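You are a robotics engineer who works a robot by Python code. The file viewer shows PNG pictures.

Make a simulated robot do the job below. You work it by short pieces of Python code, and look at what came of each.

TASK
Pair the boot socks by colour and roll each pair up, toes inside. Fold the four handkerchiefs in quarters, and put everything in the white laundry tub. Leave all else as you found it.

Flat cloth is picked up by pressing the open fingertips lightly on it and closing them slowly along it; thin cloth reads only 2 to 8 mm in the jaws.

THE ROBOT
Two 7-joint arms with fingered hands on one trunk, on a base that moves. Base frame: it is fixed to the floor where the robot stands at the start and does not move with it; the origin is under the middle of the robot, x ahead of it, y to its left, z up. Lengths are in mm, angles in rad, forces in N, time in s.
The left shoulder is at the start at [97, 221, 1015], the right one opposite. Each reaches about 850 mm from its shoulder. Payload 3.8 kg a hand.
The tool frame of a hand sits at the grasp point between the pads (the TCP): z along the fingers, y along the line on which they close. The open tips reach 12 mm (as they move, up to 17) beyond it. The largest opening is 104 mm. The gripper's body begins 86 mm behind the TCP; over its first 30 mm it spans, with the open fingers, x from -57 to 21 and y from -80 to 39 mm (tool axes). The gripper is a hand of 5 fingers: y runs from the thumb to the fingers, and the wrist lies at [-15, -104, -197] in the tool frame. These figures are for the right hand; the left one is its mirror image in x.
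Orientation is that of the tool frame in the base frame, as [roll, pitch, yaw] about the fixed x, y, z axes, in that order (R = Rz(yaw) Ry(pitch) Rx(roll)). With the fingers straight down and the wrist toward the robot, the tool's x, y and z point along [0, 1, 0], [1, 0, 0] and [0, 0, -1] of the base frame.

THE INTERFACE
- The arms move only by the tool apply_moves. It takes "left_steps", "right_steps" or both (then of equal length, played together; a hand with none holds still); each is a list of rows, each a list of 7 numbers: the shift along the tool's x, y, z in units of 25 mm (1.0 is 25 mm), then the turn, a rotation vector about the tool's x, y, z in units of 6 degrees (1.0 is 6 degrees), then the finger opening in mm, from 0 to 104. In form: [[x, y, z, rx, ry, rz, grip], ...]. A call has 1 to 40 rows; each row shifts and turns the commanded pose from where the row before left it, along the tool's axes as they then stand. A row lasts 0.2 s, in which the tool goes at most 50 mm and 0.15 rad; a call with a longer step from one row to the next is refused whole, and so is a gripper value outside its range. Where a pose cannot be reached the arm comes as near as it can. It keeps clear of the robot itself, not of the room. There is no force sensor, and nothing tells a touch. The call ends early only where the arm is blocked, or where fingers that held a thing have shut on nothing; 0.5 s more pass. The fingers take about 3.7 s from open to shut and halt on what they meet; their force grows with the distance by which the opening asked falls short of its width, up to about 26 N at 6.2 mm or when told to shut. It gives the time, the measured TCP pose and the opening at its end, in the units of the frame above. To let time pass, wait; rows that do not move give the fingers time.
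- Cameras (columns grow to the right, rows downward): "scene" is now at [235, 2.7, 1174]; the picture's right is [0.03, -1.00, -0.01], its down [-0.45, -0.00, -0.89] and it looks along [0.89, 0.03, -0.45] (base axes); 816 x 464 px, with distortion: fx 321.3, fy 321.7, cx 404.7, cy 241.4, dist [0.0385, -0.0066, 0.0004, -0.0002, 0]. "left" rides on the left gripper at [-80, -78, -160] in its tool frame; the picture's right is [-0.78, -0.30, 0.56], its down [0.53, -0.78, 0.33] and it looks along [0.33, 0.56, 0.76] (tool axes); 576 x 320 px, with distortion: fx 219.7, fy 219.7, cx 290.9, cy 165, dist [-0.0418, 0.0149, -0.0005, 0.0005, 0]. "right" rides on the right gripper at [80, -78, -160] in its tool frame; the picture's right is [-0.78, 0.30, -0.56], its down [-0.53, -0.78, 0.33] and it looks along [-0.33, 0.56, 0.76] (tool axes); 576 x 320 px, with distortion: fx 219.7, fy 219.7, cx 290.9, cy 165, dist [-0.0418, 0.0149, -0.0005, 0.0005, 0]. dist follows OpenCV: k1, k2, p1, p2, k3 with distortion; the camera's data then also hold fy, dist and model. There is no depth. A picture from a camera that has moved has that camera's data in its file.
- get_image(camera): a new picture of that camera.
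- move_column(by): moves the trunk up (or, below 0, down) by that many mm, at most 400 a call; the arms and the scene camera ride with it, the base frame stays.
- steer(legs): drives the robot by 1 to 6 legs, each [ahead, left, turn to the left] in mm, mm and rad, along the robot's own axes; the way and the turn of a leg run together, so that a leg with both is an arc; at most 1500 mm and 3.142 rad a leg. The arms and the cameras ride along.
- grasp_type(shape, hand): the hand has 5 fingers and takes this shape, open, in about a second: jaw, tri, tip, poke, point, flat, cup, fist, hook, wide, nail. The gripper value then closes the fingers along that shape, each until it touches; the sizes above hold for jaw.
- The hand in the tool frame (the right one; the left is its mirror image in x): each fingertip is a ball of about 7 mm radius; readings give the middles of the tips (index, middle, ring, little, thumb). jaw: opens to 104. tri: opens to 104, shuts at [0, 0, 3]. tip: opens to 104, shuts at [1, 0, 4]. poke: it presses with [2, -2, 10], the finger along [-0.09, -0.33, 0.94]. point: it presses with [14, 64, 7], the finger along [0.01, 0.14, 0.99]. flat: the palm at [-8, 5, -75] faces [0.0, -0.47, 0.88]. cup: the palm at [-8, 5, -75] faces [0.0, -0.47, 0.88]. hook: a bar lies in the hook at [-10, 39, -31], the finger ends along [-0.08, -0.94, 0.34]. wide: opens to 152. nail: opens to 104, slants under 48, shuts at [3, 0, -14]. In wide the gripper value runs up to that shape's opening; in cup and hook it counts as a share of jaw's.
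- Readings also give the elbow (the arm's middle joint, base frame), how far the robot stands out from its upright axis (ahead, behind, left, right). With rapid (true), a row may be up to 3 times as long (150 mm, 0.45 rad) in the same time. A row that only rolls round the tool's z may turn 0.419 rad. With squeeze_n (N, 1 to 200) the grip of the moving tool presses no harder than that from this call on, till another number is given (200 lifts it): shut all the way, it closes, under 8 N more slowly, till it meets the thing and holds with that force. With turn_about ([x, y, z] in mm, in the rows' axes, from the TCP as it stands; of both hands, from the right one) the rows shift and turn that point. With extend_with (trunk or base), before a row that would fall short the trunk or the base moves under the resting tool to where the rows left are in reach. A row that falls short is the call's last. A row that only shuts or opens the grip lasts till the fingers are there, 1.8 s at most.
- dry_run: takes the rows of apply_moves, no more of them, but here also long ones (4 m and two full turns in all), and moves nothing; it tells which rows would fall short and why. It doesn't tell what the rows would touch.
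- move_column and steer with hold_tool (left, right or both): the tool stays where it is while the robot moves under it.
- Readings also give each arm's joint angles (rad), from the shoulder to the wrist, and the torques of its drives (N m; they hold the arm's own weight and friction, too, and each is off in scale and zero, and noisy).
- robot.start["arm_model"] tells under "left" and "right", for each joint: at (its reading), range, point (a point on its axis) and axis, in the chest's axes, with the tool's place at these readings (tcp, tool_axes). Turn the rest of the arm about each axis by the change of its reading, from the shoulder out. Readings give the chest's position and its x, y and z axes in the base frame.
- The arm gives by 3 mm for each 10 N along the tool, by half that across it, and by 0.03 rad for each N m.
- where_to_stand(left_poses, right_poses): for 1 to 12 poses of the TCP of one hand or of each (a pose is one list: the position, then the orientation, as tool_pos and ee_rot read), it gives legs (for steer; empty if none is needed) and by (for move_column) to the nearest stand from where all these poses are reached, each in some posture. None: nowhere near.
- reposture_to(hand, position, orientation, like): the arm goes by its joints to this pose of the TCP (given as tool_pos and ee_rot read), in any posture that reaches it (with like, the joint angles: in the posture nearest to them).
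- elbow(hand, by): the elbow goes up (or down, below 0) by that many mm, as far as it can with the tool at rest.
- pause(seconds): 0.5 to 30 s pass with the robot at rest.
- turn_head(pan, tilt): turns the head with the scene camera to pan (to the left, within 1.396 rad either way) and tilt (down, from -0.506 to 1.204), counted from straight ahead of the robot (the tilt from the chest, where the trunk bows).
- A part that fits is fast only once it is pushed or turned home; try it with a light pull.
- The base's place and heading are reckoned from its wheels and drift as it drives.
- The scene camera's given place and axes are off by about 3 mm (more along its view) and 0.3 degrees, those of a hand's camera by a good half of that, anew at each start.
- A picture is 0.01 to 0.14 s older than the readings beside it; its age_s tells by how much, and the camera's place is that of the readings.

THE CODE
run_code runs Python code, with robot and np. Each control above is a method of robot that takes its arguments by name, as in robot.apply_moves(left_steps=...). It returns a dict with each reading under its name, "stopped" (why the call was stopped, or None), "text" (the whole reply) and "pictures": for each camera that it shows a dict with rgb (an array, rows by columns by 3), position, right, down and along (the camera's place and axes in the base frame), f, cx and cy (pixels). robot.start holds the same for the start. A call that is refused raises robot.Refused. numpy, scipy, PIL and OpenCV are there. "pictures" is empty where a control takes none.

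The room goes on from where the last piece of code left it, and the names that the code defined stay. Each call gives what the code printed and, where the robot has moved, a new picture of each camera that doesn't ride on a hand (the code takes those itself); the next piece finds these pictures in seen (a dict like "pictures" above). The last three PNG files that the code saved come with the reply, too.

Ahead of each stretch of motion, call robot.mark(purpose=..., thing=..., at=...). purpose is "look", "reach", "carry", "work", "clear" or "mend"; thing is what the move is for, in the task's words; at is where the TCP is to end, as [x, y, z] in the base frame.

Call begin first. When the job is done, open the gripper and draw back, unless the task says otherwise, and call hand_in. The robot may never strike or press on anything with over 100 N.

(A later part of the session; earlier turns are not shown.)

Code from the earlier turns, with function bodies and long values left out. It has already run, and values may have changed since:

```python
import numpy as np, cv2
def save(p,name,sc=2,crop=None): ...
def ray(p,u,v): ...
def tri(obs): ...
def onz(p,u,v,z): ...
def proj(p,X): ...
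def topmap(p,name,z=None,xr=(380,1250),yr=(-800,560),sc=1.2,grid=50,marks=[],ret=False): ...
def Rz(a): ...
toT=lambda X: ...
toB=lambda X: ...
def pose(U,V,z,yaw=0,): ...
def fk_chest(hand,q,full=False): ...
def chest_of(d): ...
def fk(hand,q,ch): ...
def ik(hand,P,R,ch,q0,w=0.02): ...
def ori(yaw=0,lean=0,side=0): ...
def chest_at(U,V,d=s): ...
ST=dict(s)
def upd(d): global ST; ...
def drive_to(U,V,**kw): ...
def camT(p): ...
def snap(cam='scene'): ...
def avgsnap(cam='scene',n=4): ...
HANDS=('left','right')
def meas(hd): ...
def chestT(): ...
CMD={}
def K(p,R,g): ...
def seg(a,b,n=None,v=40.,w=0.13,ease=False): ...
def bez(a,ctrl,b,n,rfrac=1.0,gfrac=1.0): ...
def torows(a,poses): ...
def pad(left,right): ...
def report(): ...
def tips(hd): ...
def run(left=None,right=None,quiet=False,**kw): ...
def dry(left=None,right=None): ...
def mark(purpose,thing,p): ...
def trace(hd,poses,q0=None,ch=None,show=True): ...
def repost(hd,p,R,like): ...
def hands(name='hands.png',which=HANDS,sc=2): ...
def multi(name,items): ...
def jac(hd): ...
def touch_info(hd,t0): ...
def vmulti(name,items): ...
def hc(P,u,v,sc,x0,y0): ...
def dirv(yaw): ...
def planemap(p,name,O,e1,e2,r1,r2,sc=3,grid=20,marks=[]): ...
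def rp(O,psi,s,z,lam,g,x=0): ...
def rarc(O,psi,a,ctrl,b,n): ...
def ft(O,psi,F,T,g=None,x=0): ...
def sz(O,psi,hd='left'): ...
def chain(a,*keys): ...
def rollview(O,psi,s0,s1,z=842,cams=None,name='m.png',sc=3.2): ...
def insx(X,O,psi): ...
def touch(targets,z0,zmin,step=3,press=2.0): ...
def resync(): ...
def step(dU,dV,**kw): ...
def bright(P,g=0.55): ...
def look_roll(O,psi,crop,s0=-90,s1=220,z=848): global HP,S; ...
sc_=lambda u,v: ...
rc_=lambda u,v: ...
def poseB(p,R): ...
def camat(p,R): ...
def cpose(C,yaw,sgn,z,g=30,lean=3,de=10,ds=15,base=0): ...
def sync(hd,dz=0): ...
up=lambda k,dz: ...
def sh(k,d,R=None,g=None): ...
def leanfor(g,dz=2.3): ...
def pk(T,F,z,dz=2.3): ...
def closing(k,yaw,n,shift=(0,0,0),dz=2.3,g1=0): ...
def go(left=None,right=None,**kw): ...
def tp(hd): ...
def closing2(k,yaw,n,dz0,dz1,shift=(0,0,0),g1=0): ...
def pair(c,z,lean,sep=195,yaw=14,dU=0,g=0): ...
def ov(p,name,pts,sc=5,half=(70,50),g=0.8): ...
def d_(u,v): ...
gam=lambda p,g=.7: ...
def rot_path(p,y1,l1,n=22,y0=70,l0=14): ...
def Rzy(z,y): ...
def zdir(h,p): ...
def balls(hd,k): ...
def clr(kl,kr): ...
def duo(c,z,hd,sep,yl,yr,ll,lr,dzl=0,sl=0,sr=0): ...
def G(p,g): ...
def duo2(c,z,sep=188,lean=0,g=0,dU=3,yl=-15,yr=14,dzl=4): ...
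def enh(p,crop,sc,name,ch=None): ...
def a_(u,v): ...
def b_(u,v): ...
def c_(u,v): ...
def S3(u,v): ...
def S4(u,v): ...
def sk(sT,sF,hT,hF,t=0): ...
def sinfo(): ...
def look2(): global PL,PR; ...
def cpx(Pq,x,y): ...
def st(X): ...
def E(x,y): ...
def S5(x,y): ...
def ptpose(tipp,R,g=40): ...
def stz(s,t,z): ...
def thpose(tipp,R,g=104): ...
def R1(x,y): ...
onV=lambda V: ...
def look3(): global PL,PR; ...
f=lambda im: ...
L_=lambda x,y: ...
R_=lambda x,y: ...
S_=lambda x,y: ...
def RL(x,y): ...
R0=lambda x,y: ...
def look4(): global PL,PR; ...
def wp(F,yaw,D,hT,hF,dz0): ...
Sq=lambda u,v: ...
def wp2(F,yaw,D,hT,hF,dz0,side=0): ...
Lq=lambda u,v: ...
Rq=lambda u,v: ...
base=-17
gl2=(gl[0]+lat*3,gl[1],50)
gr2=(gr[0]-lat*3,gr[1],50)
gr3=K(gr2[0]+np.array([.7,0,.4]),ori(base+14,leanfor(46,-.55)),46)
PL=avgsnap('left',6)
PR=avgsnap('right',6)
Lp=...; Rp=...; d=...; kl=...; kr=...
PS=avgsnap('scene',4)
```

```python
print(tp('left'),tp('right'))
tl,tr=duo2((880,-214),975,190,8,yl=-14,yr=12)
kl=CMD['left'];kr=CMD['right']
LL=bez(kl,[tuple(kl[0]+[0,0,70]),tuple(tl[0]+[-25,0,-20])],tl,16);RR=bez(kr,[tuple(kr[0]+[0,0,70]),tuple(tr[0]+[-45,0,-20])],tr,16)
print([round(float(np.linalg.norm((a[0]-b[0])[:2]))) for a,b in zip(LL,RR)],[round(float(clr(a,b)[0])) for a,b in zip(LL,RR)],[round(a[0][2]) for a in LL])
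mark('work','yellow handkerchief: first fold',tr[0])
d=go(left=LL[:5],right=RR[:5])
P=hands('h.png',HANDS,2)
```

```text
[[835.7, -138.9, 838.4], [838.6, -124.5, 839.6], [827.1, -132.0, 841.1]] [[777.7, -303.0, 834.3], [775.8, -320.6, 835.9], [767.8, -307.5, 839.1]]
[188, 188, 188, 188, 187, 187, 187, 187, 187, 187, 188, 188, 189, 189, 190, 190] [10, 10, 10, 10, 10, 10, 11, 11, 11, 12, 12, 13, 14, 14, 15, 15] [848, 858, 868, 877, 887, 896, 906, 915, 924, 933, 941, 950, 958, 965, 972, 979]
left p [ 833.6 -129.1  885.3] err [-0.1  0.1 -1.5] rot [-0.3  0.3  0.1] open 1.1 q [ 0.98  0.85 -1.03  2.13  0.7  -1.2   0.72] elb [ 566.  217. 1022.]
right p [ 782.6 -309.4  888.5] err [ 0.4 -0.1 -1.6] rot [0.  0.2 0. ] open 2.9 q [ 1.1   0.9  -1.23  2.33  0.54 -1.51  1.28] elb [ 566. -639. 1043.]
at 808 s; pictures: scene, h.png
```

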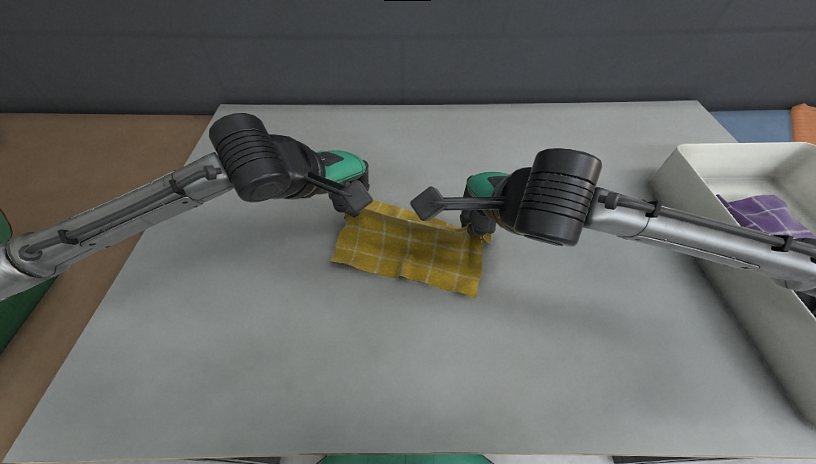

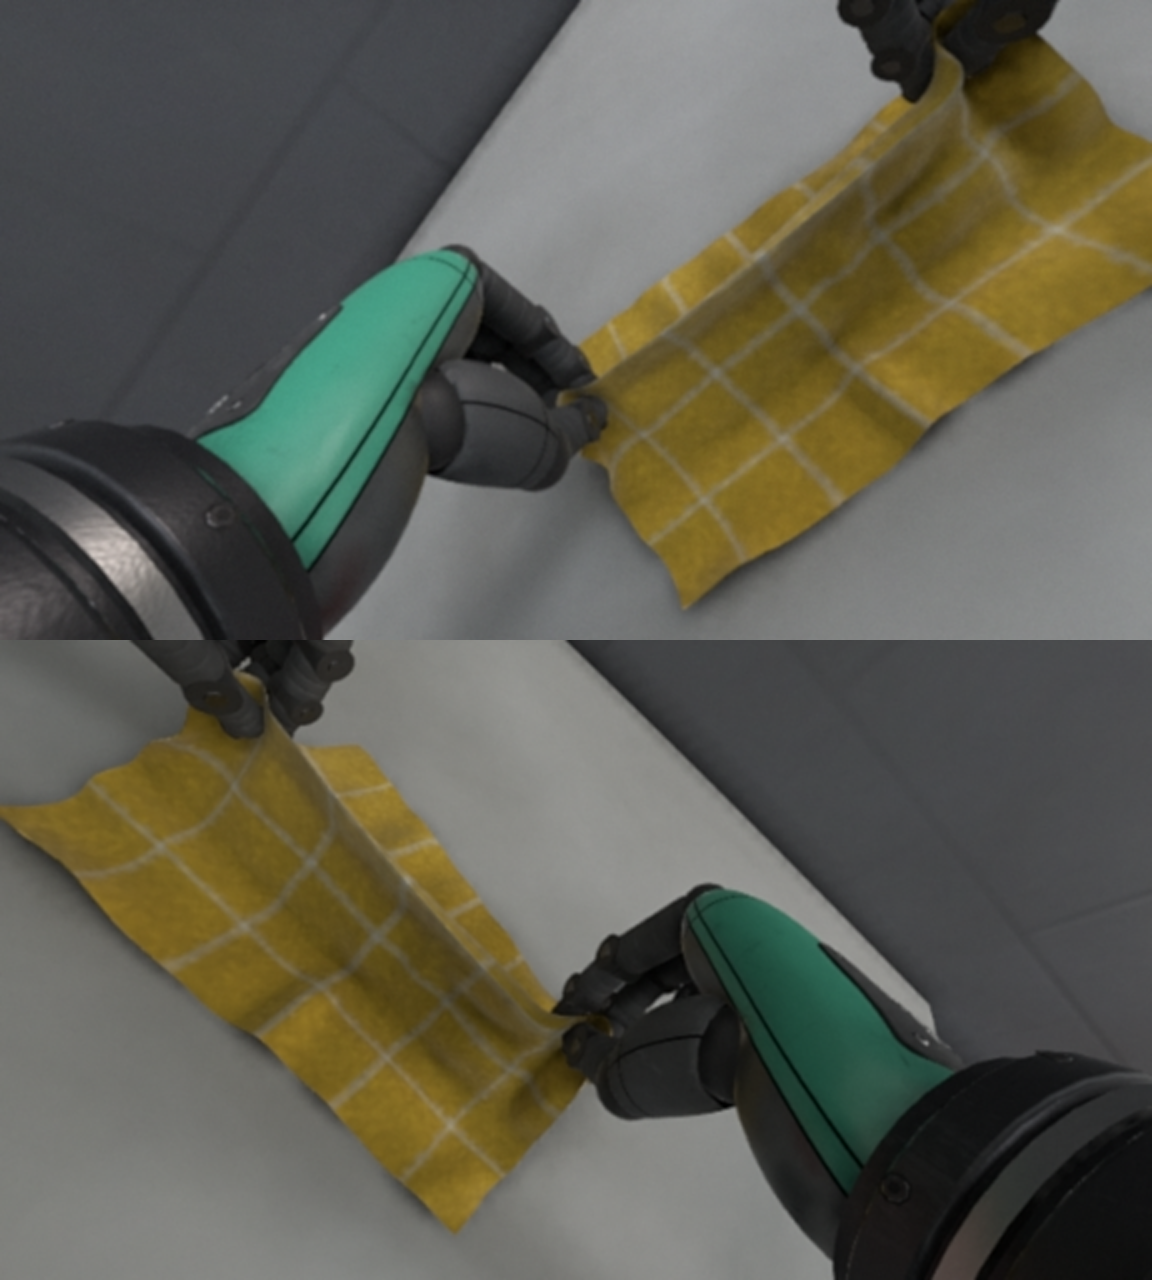

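```python
def setsep(a,b,s):
    d=(a[0]-b[0]).copy();d[2]=0;n=np.linalg.norm(d);u=d/n*(s-n)/2
    return (a[0]+u,a[1],a[2]),(b[0]-u,b[1],b[2])
pr=[setsep(a,b,186.5) for a,b in zip(LL[5:],RR[5:])]
d=go(left=[p[0] for p in pr],right=[p[1] for p in pr])
P=hands('h.png',HANDS,2)
PS=avgsnap('scene',4);save(PS,'s.png',3,(250,80,620,320))
```

```text
left p [ 883.2 -120.7  977.3] err [ 0.3  0.1 -1.7] rot [-0.2  0.1  0.2] open 1.1 q [ 1.16  0.74 -0.95  2.05  0.72 -1.41  0.83] elb [ 605.  194. 1047.]
right p [ 878.  -306.6  972.4] err [ 0.9  0.6 -2.6] rot [-0.2  0.5 -0.1] open 2.9 q [ 1.29  0.83 -1.1   2.07  0.78 -1.35  0.92] elb [ 597. -626. 1076.]
at 812 s; pictures: scene, h.png, s.png
```

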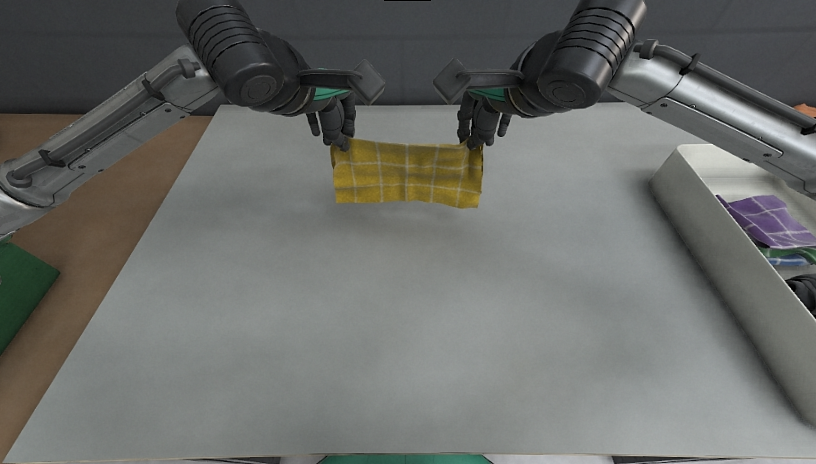

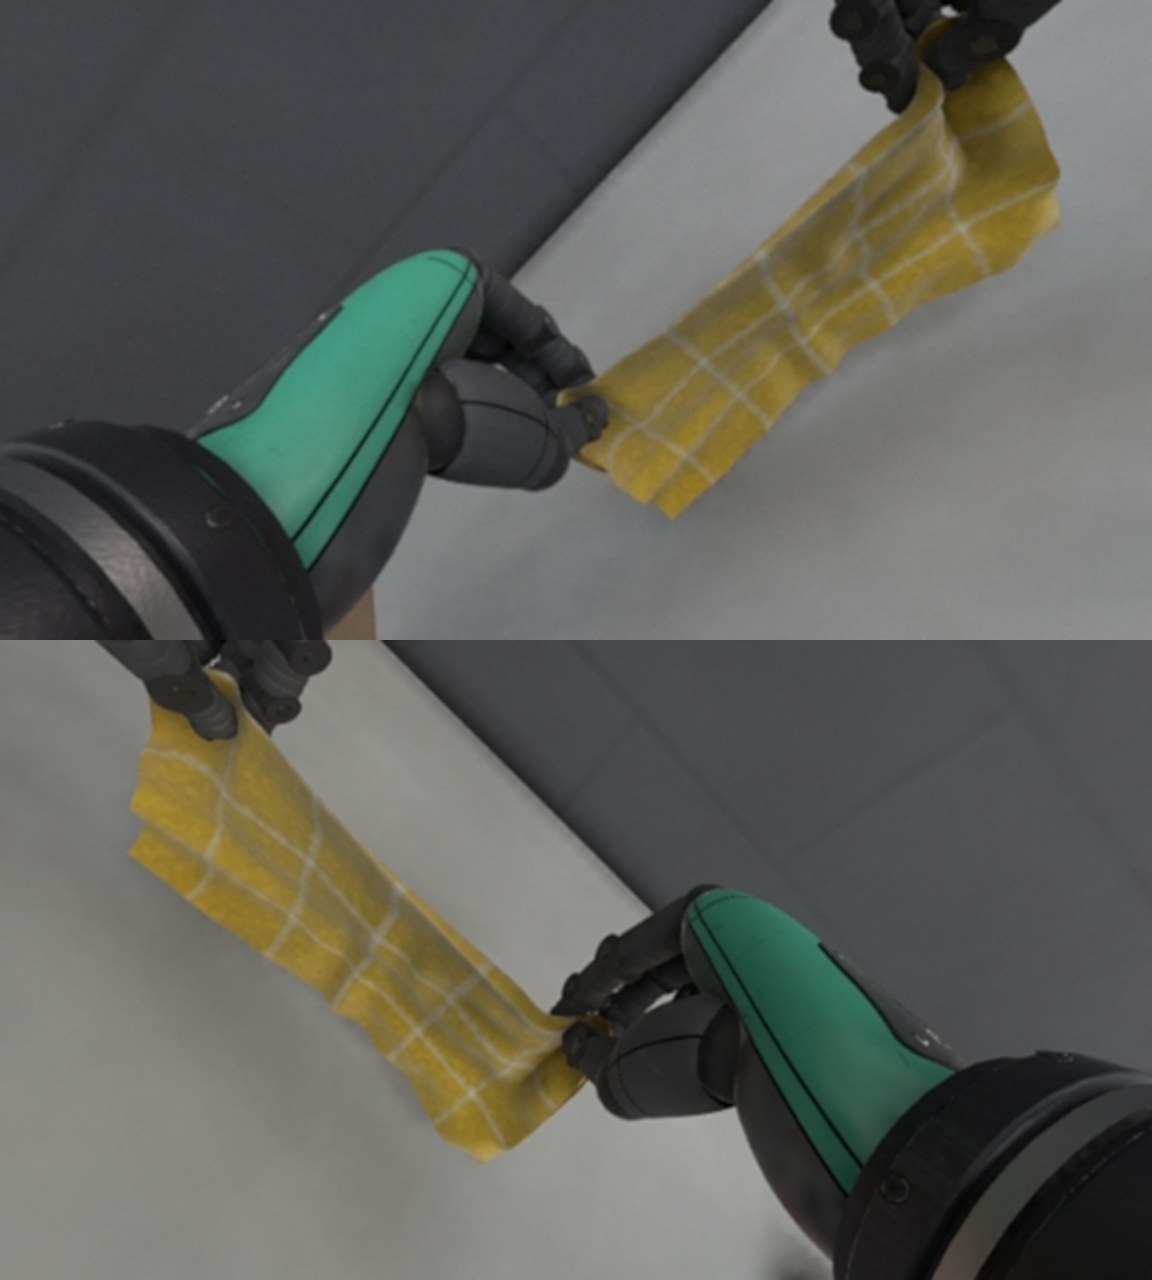

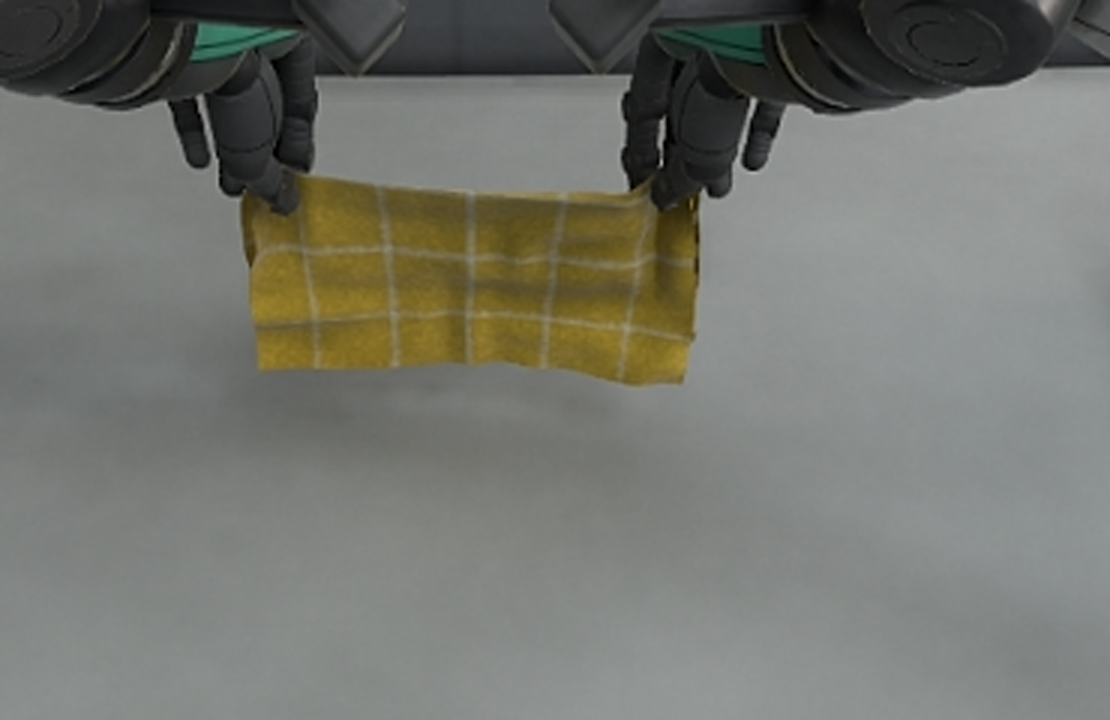

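```python
PL=P['left'];PR=P['right']
Lq=lambda u,v:(PL,u/2,v/2);Rq=lambda u,v:(PR,u/2,(v-640)/2);Sq=lambda u,v:(PS,250+u/3,80+v/3)
for nm,o in [('corner L',[Lq(673,518),Rq(129,853),Sq(259,369)]),('c1',[Lq(712,482),Rq(190,898),Sq(317,367)]),('c2',[Lq(769,427),Rq(268,955),Sq(396,366)]),('c3',[Lq(828,372),Rq(335,1005),Sq(470,364)]),('c4',[Lq(893,322),Rq(390,1058),Sq(545,367)]),('c5',[Lq(987,275),Rq(440,1128),Sq(622,381)]),('corner R',[Lq(1058,222),Rq(482,1163),Sq(684,382)]),
  ('r1c1',[Lq(686,457),Rq(210,858),Sq(313,322)]),('r1c3',[Lq(803,342),Rq(367,975),Sq(470,315)]),('r1c5',[Lq(960,230),Rq(472,1093),Sq(627,327)]),('r2c3',[Lq(786,303),Rq(378,938),Sq(471,257)])]:
    X,e_=tri(o);print(nm,X.round(1),e_)
```

```text
corner L [865.4 -92.9 871.6] [1.3, 1.1, 0.5]
c1 [ 867.2 -125.1  871.1] [1.0, 1.0, 0.1]
c2 [ 871.1 -169.9  868.1] [1.2, 1.0, 0.4]
c3 [ 872.4 -213.2  868.9] [1.8, 1.1, 0.9]
c4 [ 869.1 -255.5  869.4] [1.9, 1.8, 1.0]
c5 [ 855.7 -299.8  871.1] [1.5, 1.4, 1.0]
corner R [ 851.9 -332.6  875.6] [2.4, 1.9, 1.3]
r1c1 [ 876.8 -125.9  897.5] [0.9, 0.5, 0.5]
r1c3 [ 884.7 -214.2  894.1] [0.5, 0.9, 1.3]
r1c5 [ 869.2 -298.8  900.4] [1.4, 1.2, 0.7]
r2c3 [ 877.2 -213.7  943.2] [1.6, 0.9, 0.8]
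at 812 s; pictures: none, as the robot has not moved
```

```python
def Dk(U,z,lean,sep=186.5,g=0): return duo2((U,-214),z,sep,lean,g,yl=-13,yr=12)
keys=[(Dk(975,962,16),6),(Dk(978,944,20),2),(Dk(962,934,22),2),(Dk(935,926,24),3)]
Lp=chain(CMD['left'],*[(k[0],n) for k,n in keys]);Rp=chain(CMD['right'],*[(k[1],n) for k,n in keys])
print(min(clr(a,b)[0] for a,b in zip(Lp,Rp)))
d=go(left=Lp,right=Rp)
P=hands('h.png',HANDS,2)
PS=avgsnap('scene',4);save(PS,'s.png',4,(290,100,550,270))
```

```text
13.048649942085717
left p [ 937.6 -120.8  928.2] err [-0.4 -0.1 -1.8] rot [ 0.   0.2 -0.2] open 1.1 q [ 0.98  0.76 -1.    1.98  0.31 -1.05  0.93] elb [ 580.  197. 1012.]
right p [ 931.8 -306.6  923.3] err [-0.2  0.7 -2.7] rot [-0.   0.2  0.1] open 2.9 q [ 1.11  0.84 -1.17  2.    0.32 -1.01  1.06] elb [ 577. -628. 1040.]
at 819 s; pictures: scene, h.png, s.png
```

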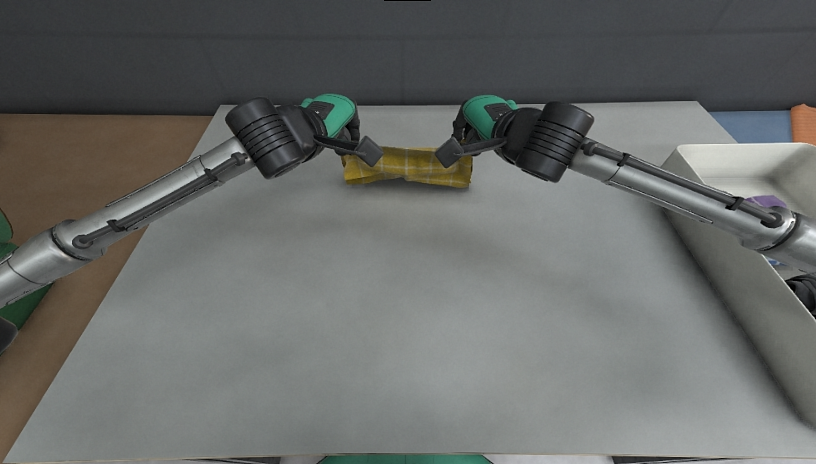

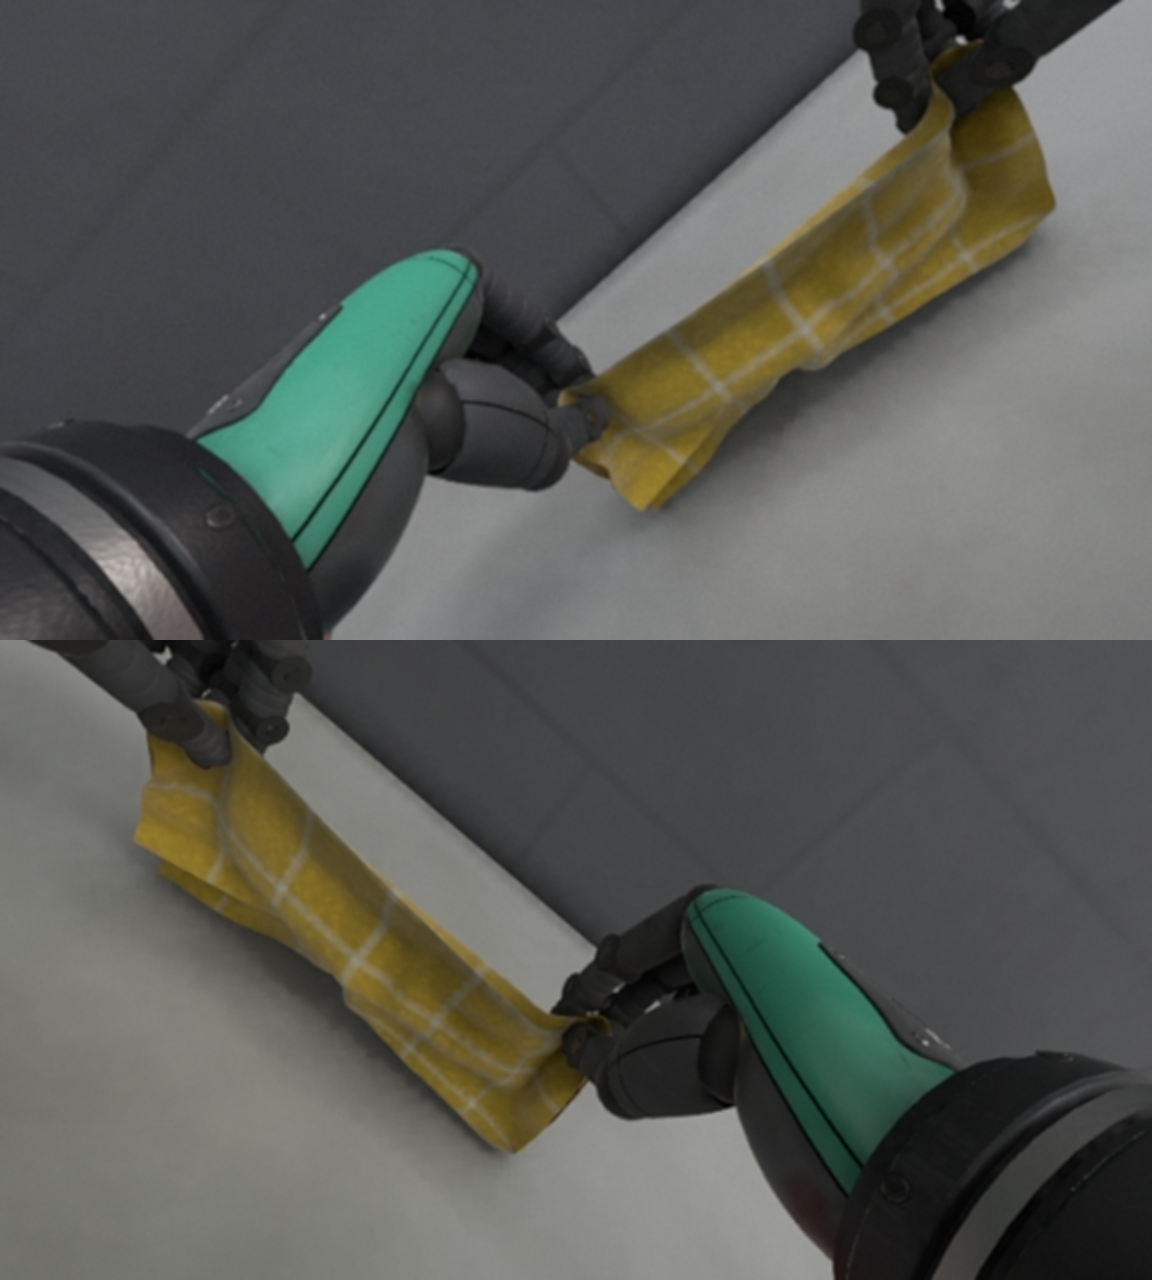

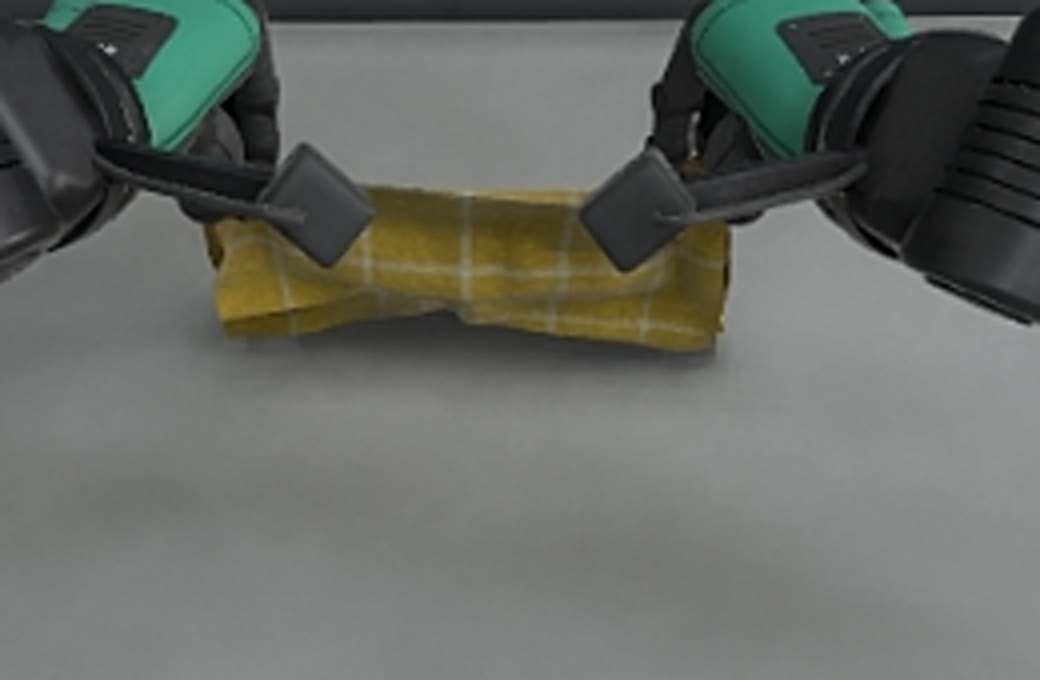

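```python
keys=[(Dk(900,901,27),4),(Dk(858,872,30),4),(Dk(803,848,34,187),5)]
Lp=chain(CMD['left'],*[(k[0],n) for k,n in keys]);Rp=chain(CMD['right'],*[(k[1],n) for k,n in keys])
d=go(left=Lp,right=Rp)
P=hands('h.png',HANDS,2)
```

```text
left p [ 804.7 -121.1  850.1] err [-1.3 -0.6 -1.9] rot [-0.3  0.3 -0. ] open 1.1 q [ 0.5   0.95 -1.08  2.32 -0.43 -1.01  1.35] elb [479. 237. 977.]
right p [ 799.5 -307.8  845.9] err [-0.5 -0.3 -2.1] rot [-0.2  0.2  0.2] open 2.9 q [ 0.67  1.04 -1.27  2.33 -0.45 -1.03  1.48] elb [ 488. -665. 1005.]
at 825 s; pictures: scene, h.png
```

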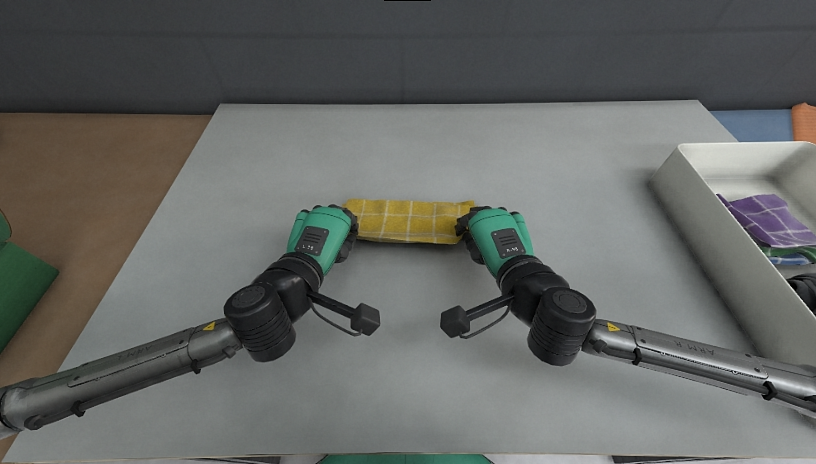

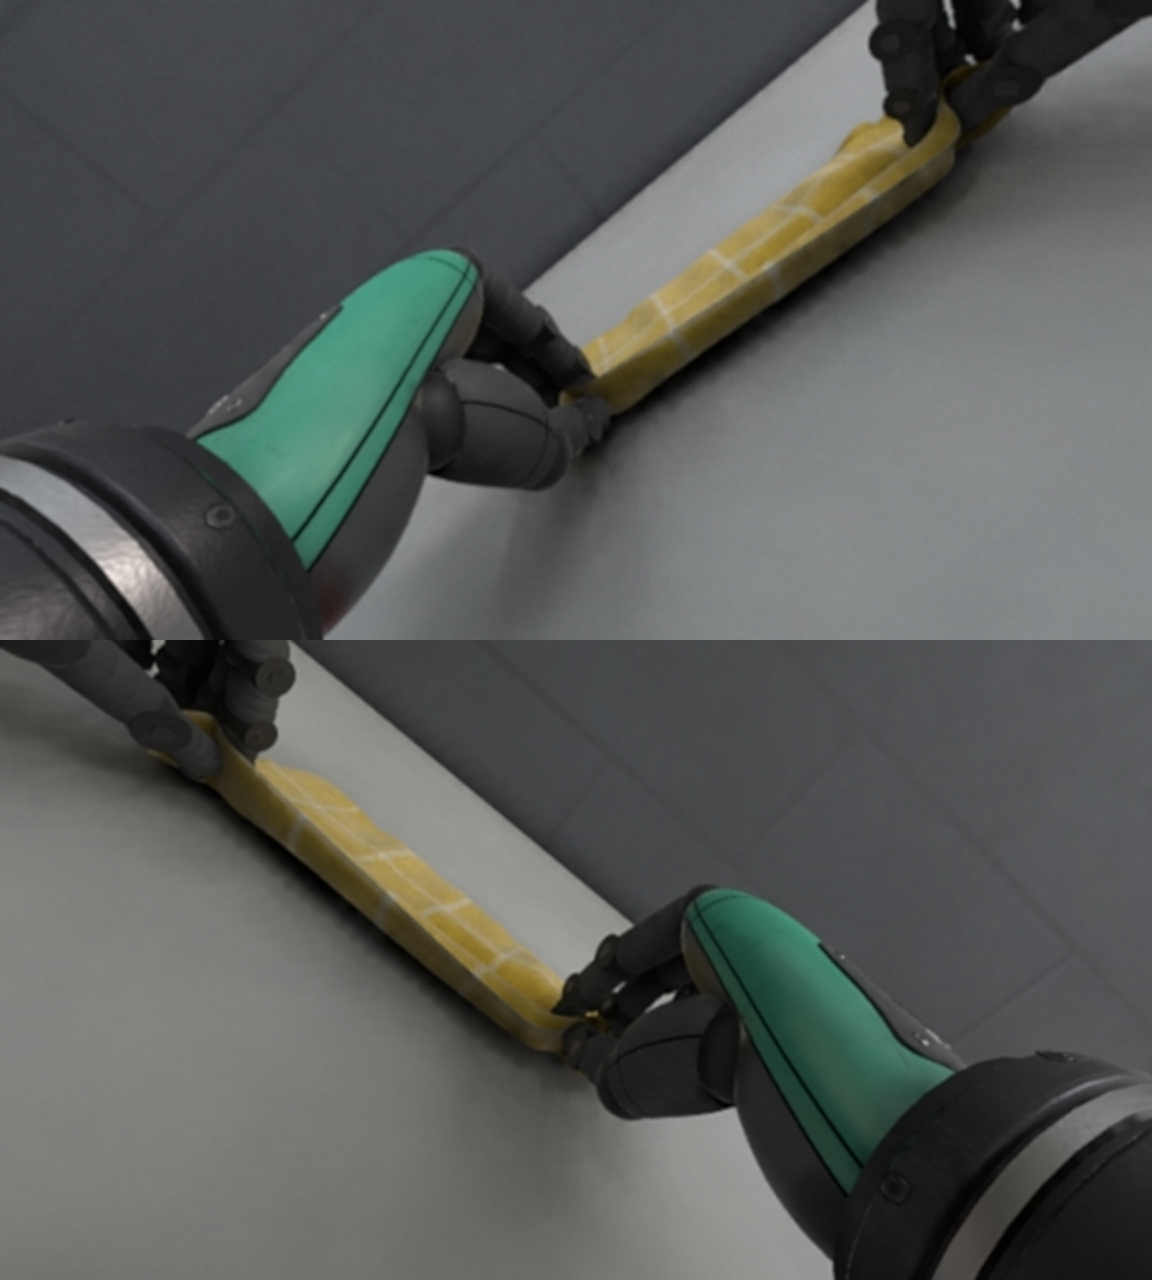

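```python
keys=[(Dk(795,845,8,188,32),7),(Dk(770,845,-4,192,32),4),(Dk(776,890,-2,200,36),3)]
Lp=chain(CMD['left'],*[(k[0],n) for k,n in keys]);Rp=chain(CMD['right'],*[(k[1],n) for k,n in keys])
mark('clear','yellow handkerchief: first fold',Rp[-1][0])
d=go(left=Lp,right=Rp)
if not d.get('stopped'):
    hl=K((830,15,960),ori(-40,4),50);hr=K((838,-224,905),ori(90,0),58)
    Lp=bez(CMD['left'],[(790,-60,940)],hl,9);Rp=[CMD['right']]+bez(CMD['right'],[(800,-300,925)],hr,13)
    Lp2,Rp2=pad(Lp,Rp);print(min(clr(a,b)[0] for a,b in zip(Lp2,Rp2)))
    mark('reach','yellow handkerchief: second fold',hr[0])
    d=go(left=Lp,right=Rp)
P=hands('h.png',HANDS,2)
PS=avgsnap('scene',6);save(PS,'s.png',4,(290,130,550,300))
topmap(P['right'],'mr.png',831,(740,940),(-370,-70),4,20)
```

```text
left p [ 778.3 -113.7  892.1] err [-0.7  0.3 -1.9] rot [-0.  -0.1  0. ] open 34.9 q [ 0.9   0.83 -0.96  2.3   0.64 -1.52  0.95] elb [ 558.  213. 1008.]
right p [ 772.7 -313.8  888. ] err [-0.3  0.2 -2. ] rot [-0.2  0.4 -0.1] open 36.4 q [ 1.04  0.93 -1.11  2.32  0.7  -1.44  1.03] elb [ 553. -647. 1041.]
31.009047853499254
left p [830.   14.8 958.1] err [-0.  -0.2 -1.9] rot [-0.1  0.1 -0.1] open 49.3 q [ 0.86  1.27 -0.64  2.09  1.43 -1.05  0.  ] elb [ 484.  288. 1089.]
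right p [ 837.5 -223.9  902.6] err [-0.5  0.1 -2.4] rot [-0.1  0.3  0.4] open 57.2 q [ 1.23  0.57 -1.09  1.61  1.58 -1.28 -0.7 ] elb [ 632. -563. 1043.]
at 832 s; pictures: scene, h.png, s.png, mr.png
```

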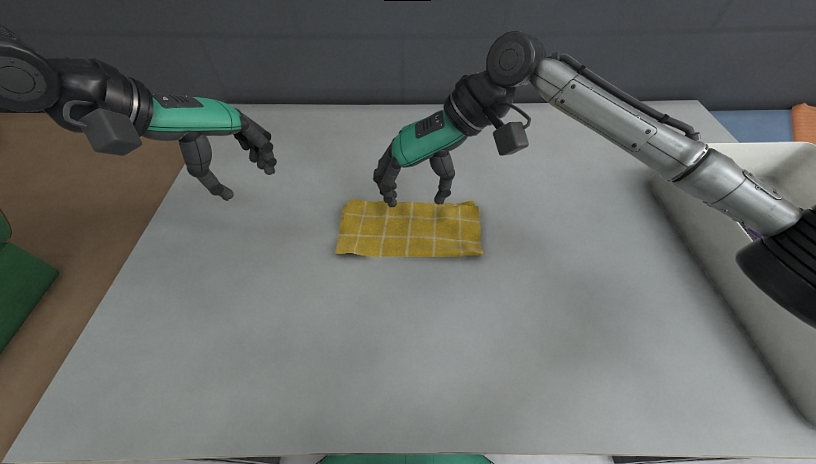

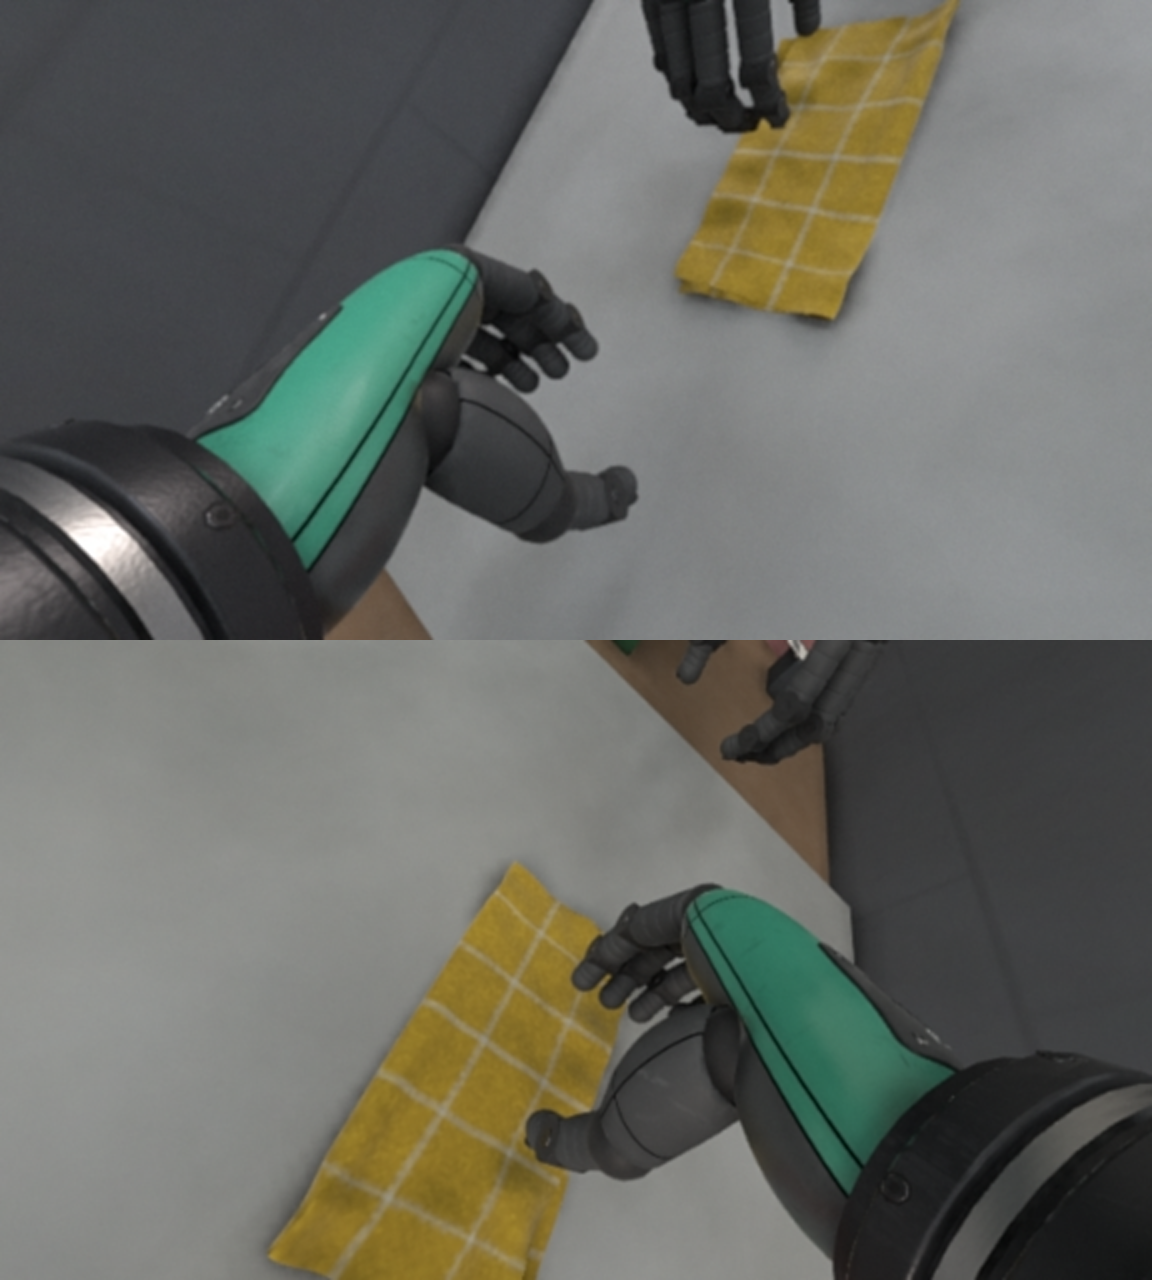

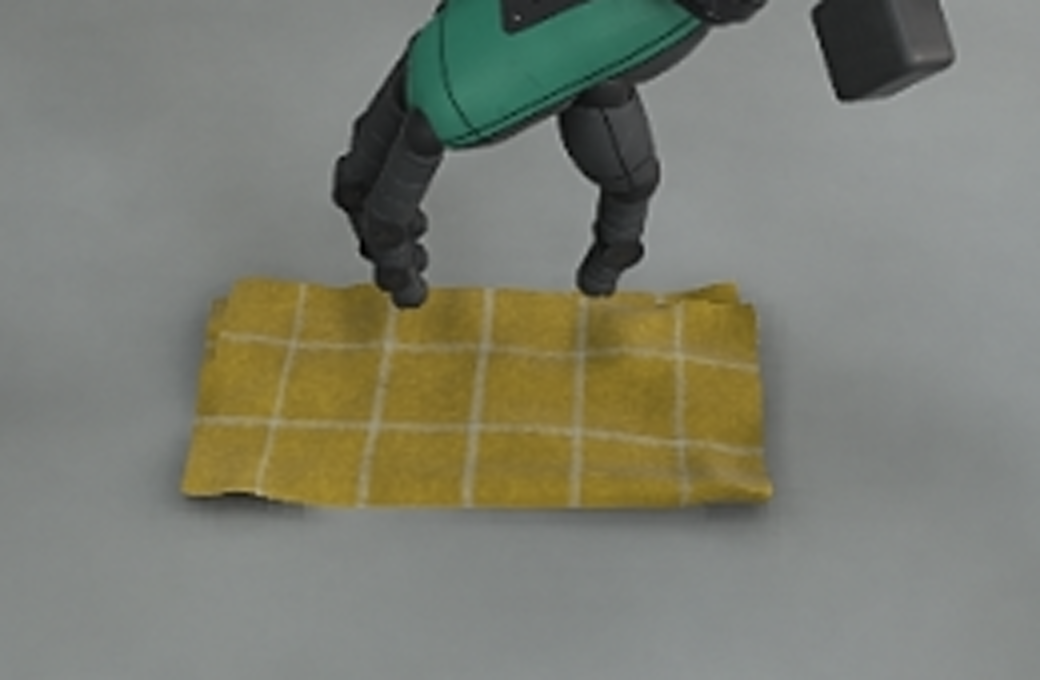

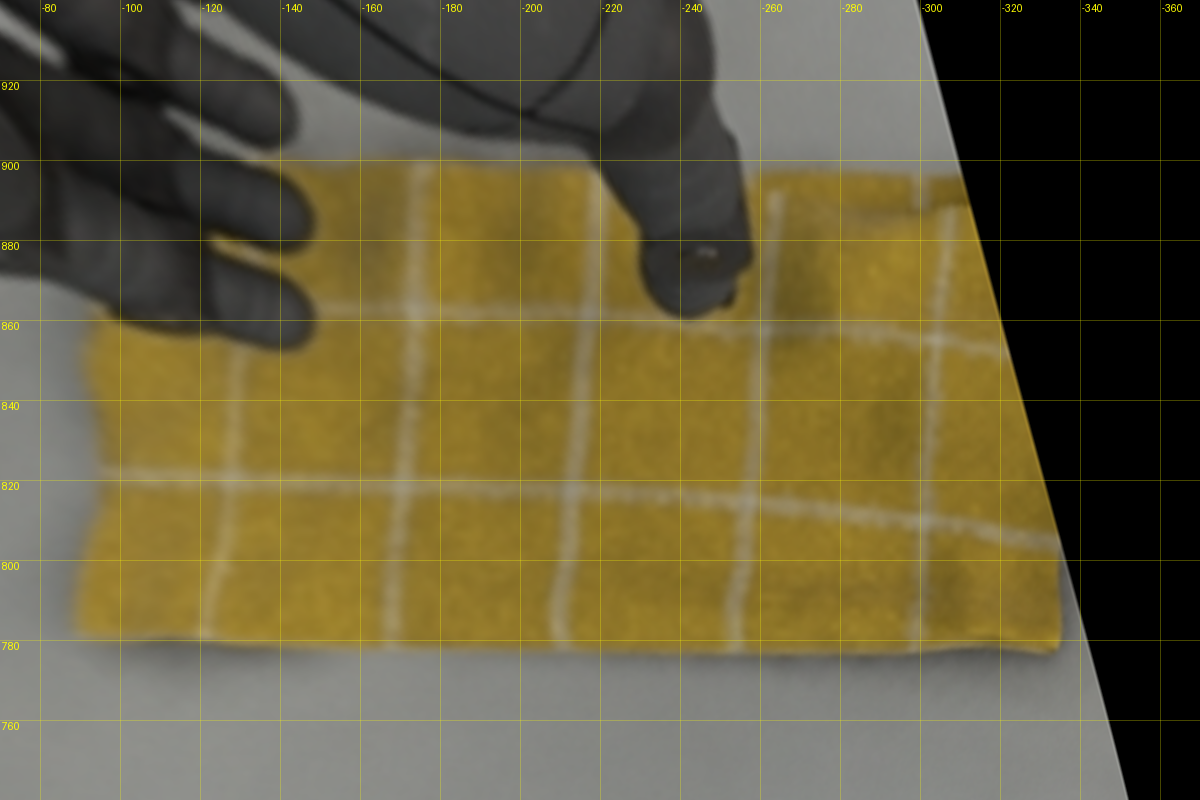

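```python
y2=88
g2=K((829,-213.3,833.4),ori(y2,leanfor(58,-.3)),58)
Rp=seg(CMD['right'],up(g2,16),5)+seg(up(g2,16),g2,3)+[g2]+closing2(g2,y2,10,-.3,.1,g1=22)
mark('work','yellow handkerchief: second fold',g2[0])
d=go(right=Rp);print(tp('right'))
P=hands('h.png',HANDS,2)
PS=avgsnap('scene',6);save(PS,'s.png',4,(290,130,550,300))
```

```text
left p [828.9  15.5 958.2] err [-1.1  0.5 -1.8] rot [-0.1  0.1 -0.1] open 49.3 q [ 0.85  1.28 -0.64  2.09  1.42 -1.04  0.  ] elb [ 483.  288. 1090.]
right p [ 828.7 -211.8  835.7] err [-0.3  1.5  2.3] rot [ 0.3 -0.   0.3] open 18.7 q [ 1.13  0.56 -1.16  1.6   1.5  -1.14 -0.71] elb [ 619. -560. 1018.]
[[823.1, -199.2, 833.9], [839.7, -196.6, 833.7], [828.1, -219.2, 835.5]]
at 838 s; pictures: scene, h.png, s.png
```

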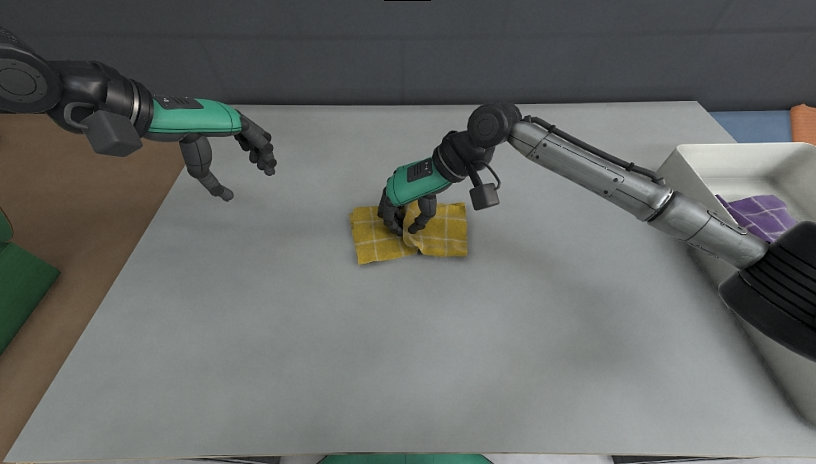

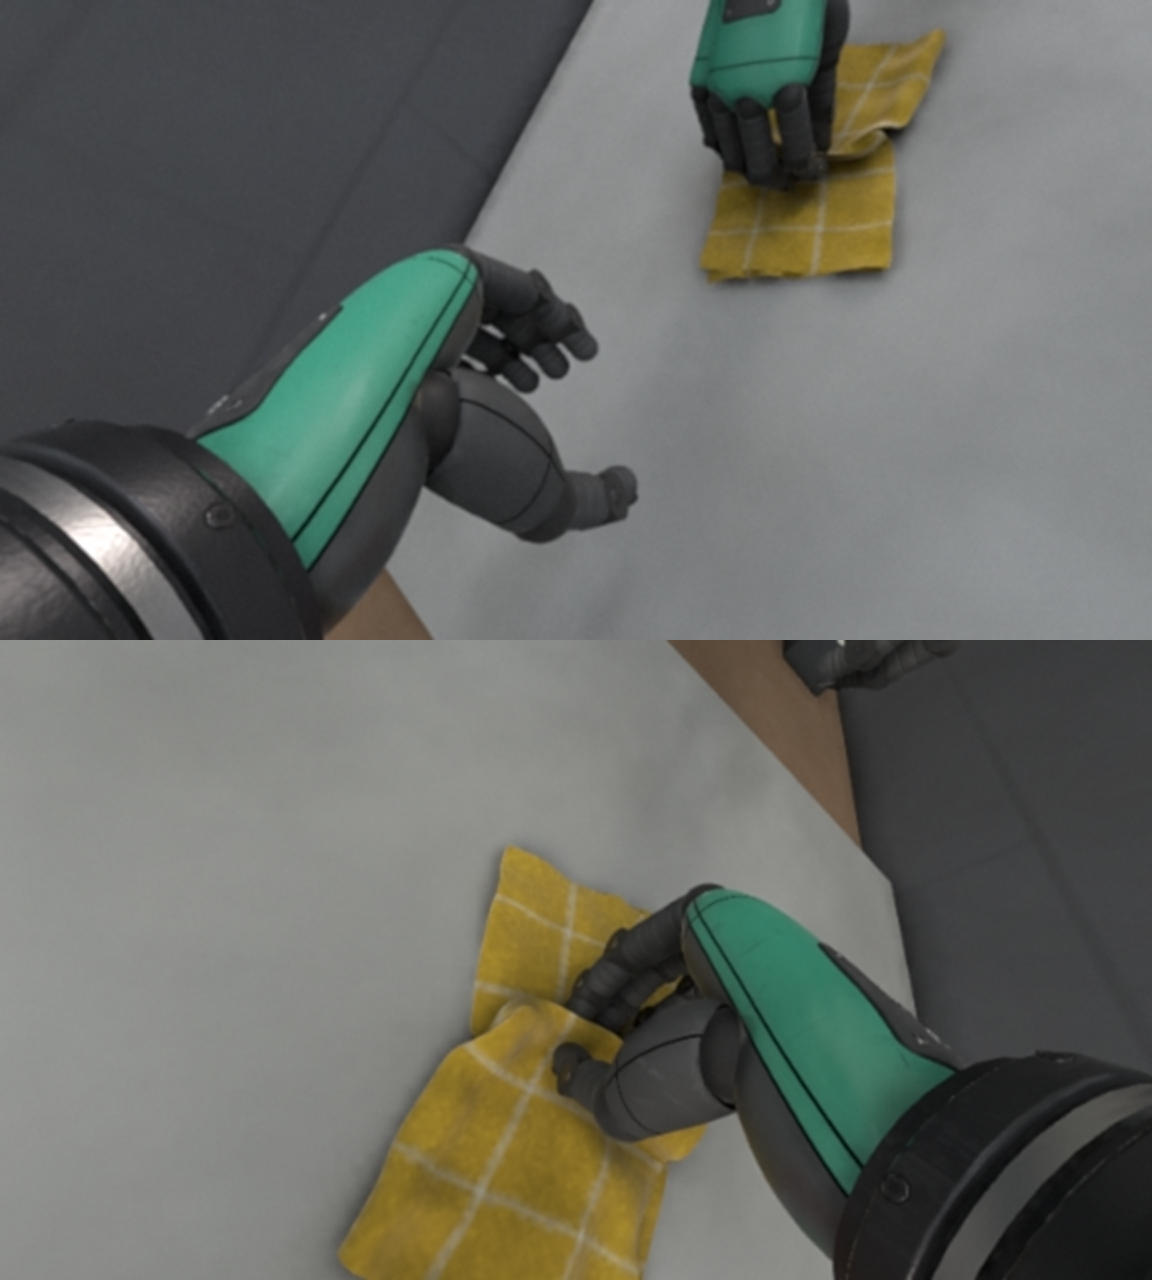

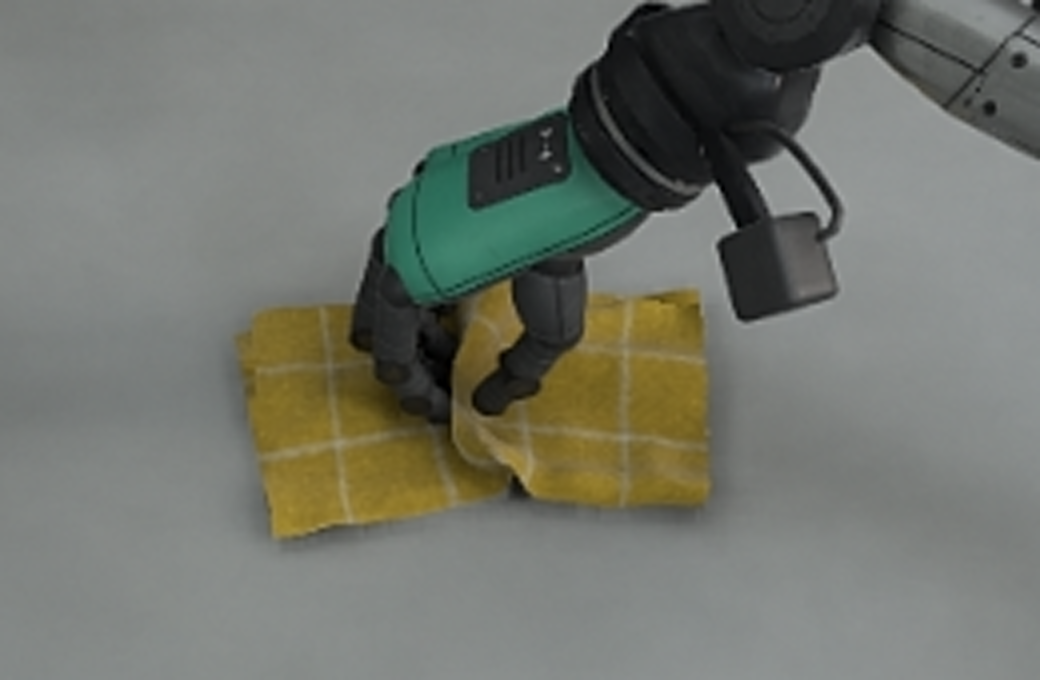

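```python
Rp=closing2(CMD['right'],y2,4,.1,.3);Rp+=[Rp[-1]]*3
k=Rp[-1];Rp+=[up(k,z) for z in (6,14,24,36)]
d=go(right=Rp);print(tp('right'))
P=hands('h.png',HANDS,2)
PS=avgsnap('scene',6);save(PS,'s.png',4,(290,130,550,300))
```

```text
left p [830.   15.4 957.7] err [ 0.   0.4 -2.3] rot [-0.1  0.1 -0.1] open 49.3 q [ 0.85  1.28 -0.64  2.09  1.43 -1.04  0.  ] elb [ 484.  288. 1090.]
right p [ 828.2 -213.3  867. ] err [-0.8 -0.  -2.4] rot [-0.1  0.3  0.2] open 5.8 q [ 1.16  0.57 -1.12  1.64  1.52 -1.19 -0.66] elb [ 622. -564. 1028.]
[[824.2, -200.3, 863.1], [838.9, -205.9, 865.2], [827.8, -213.2, 867.8]]
at 841 s; pictures: scene, h.png, s.png
```

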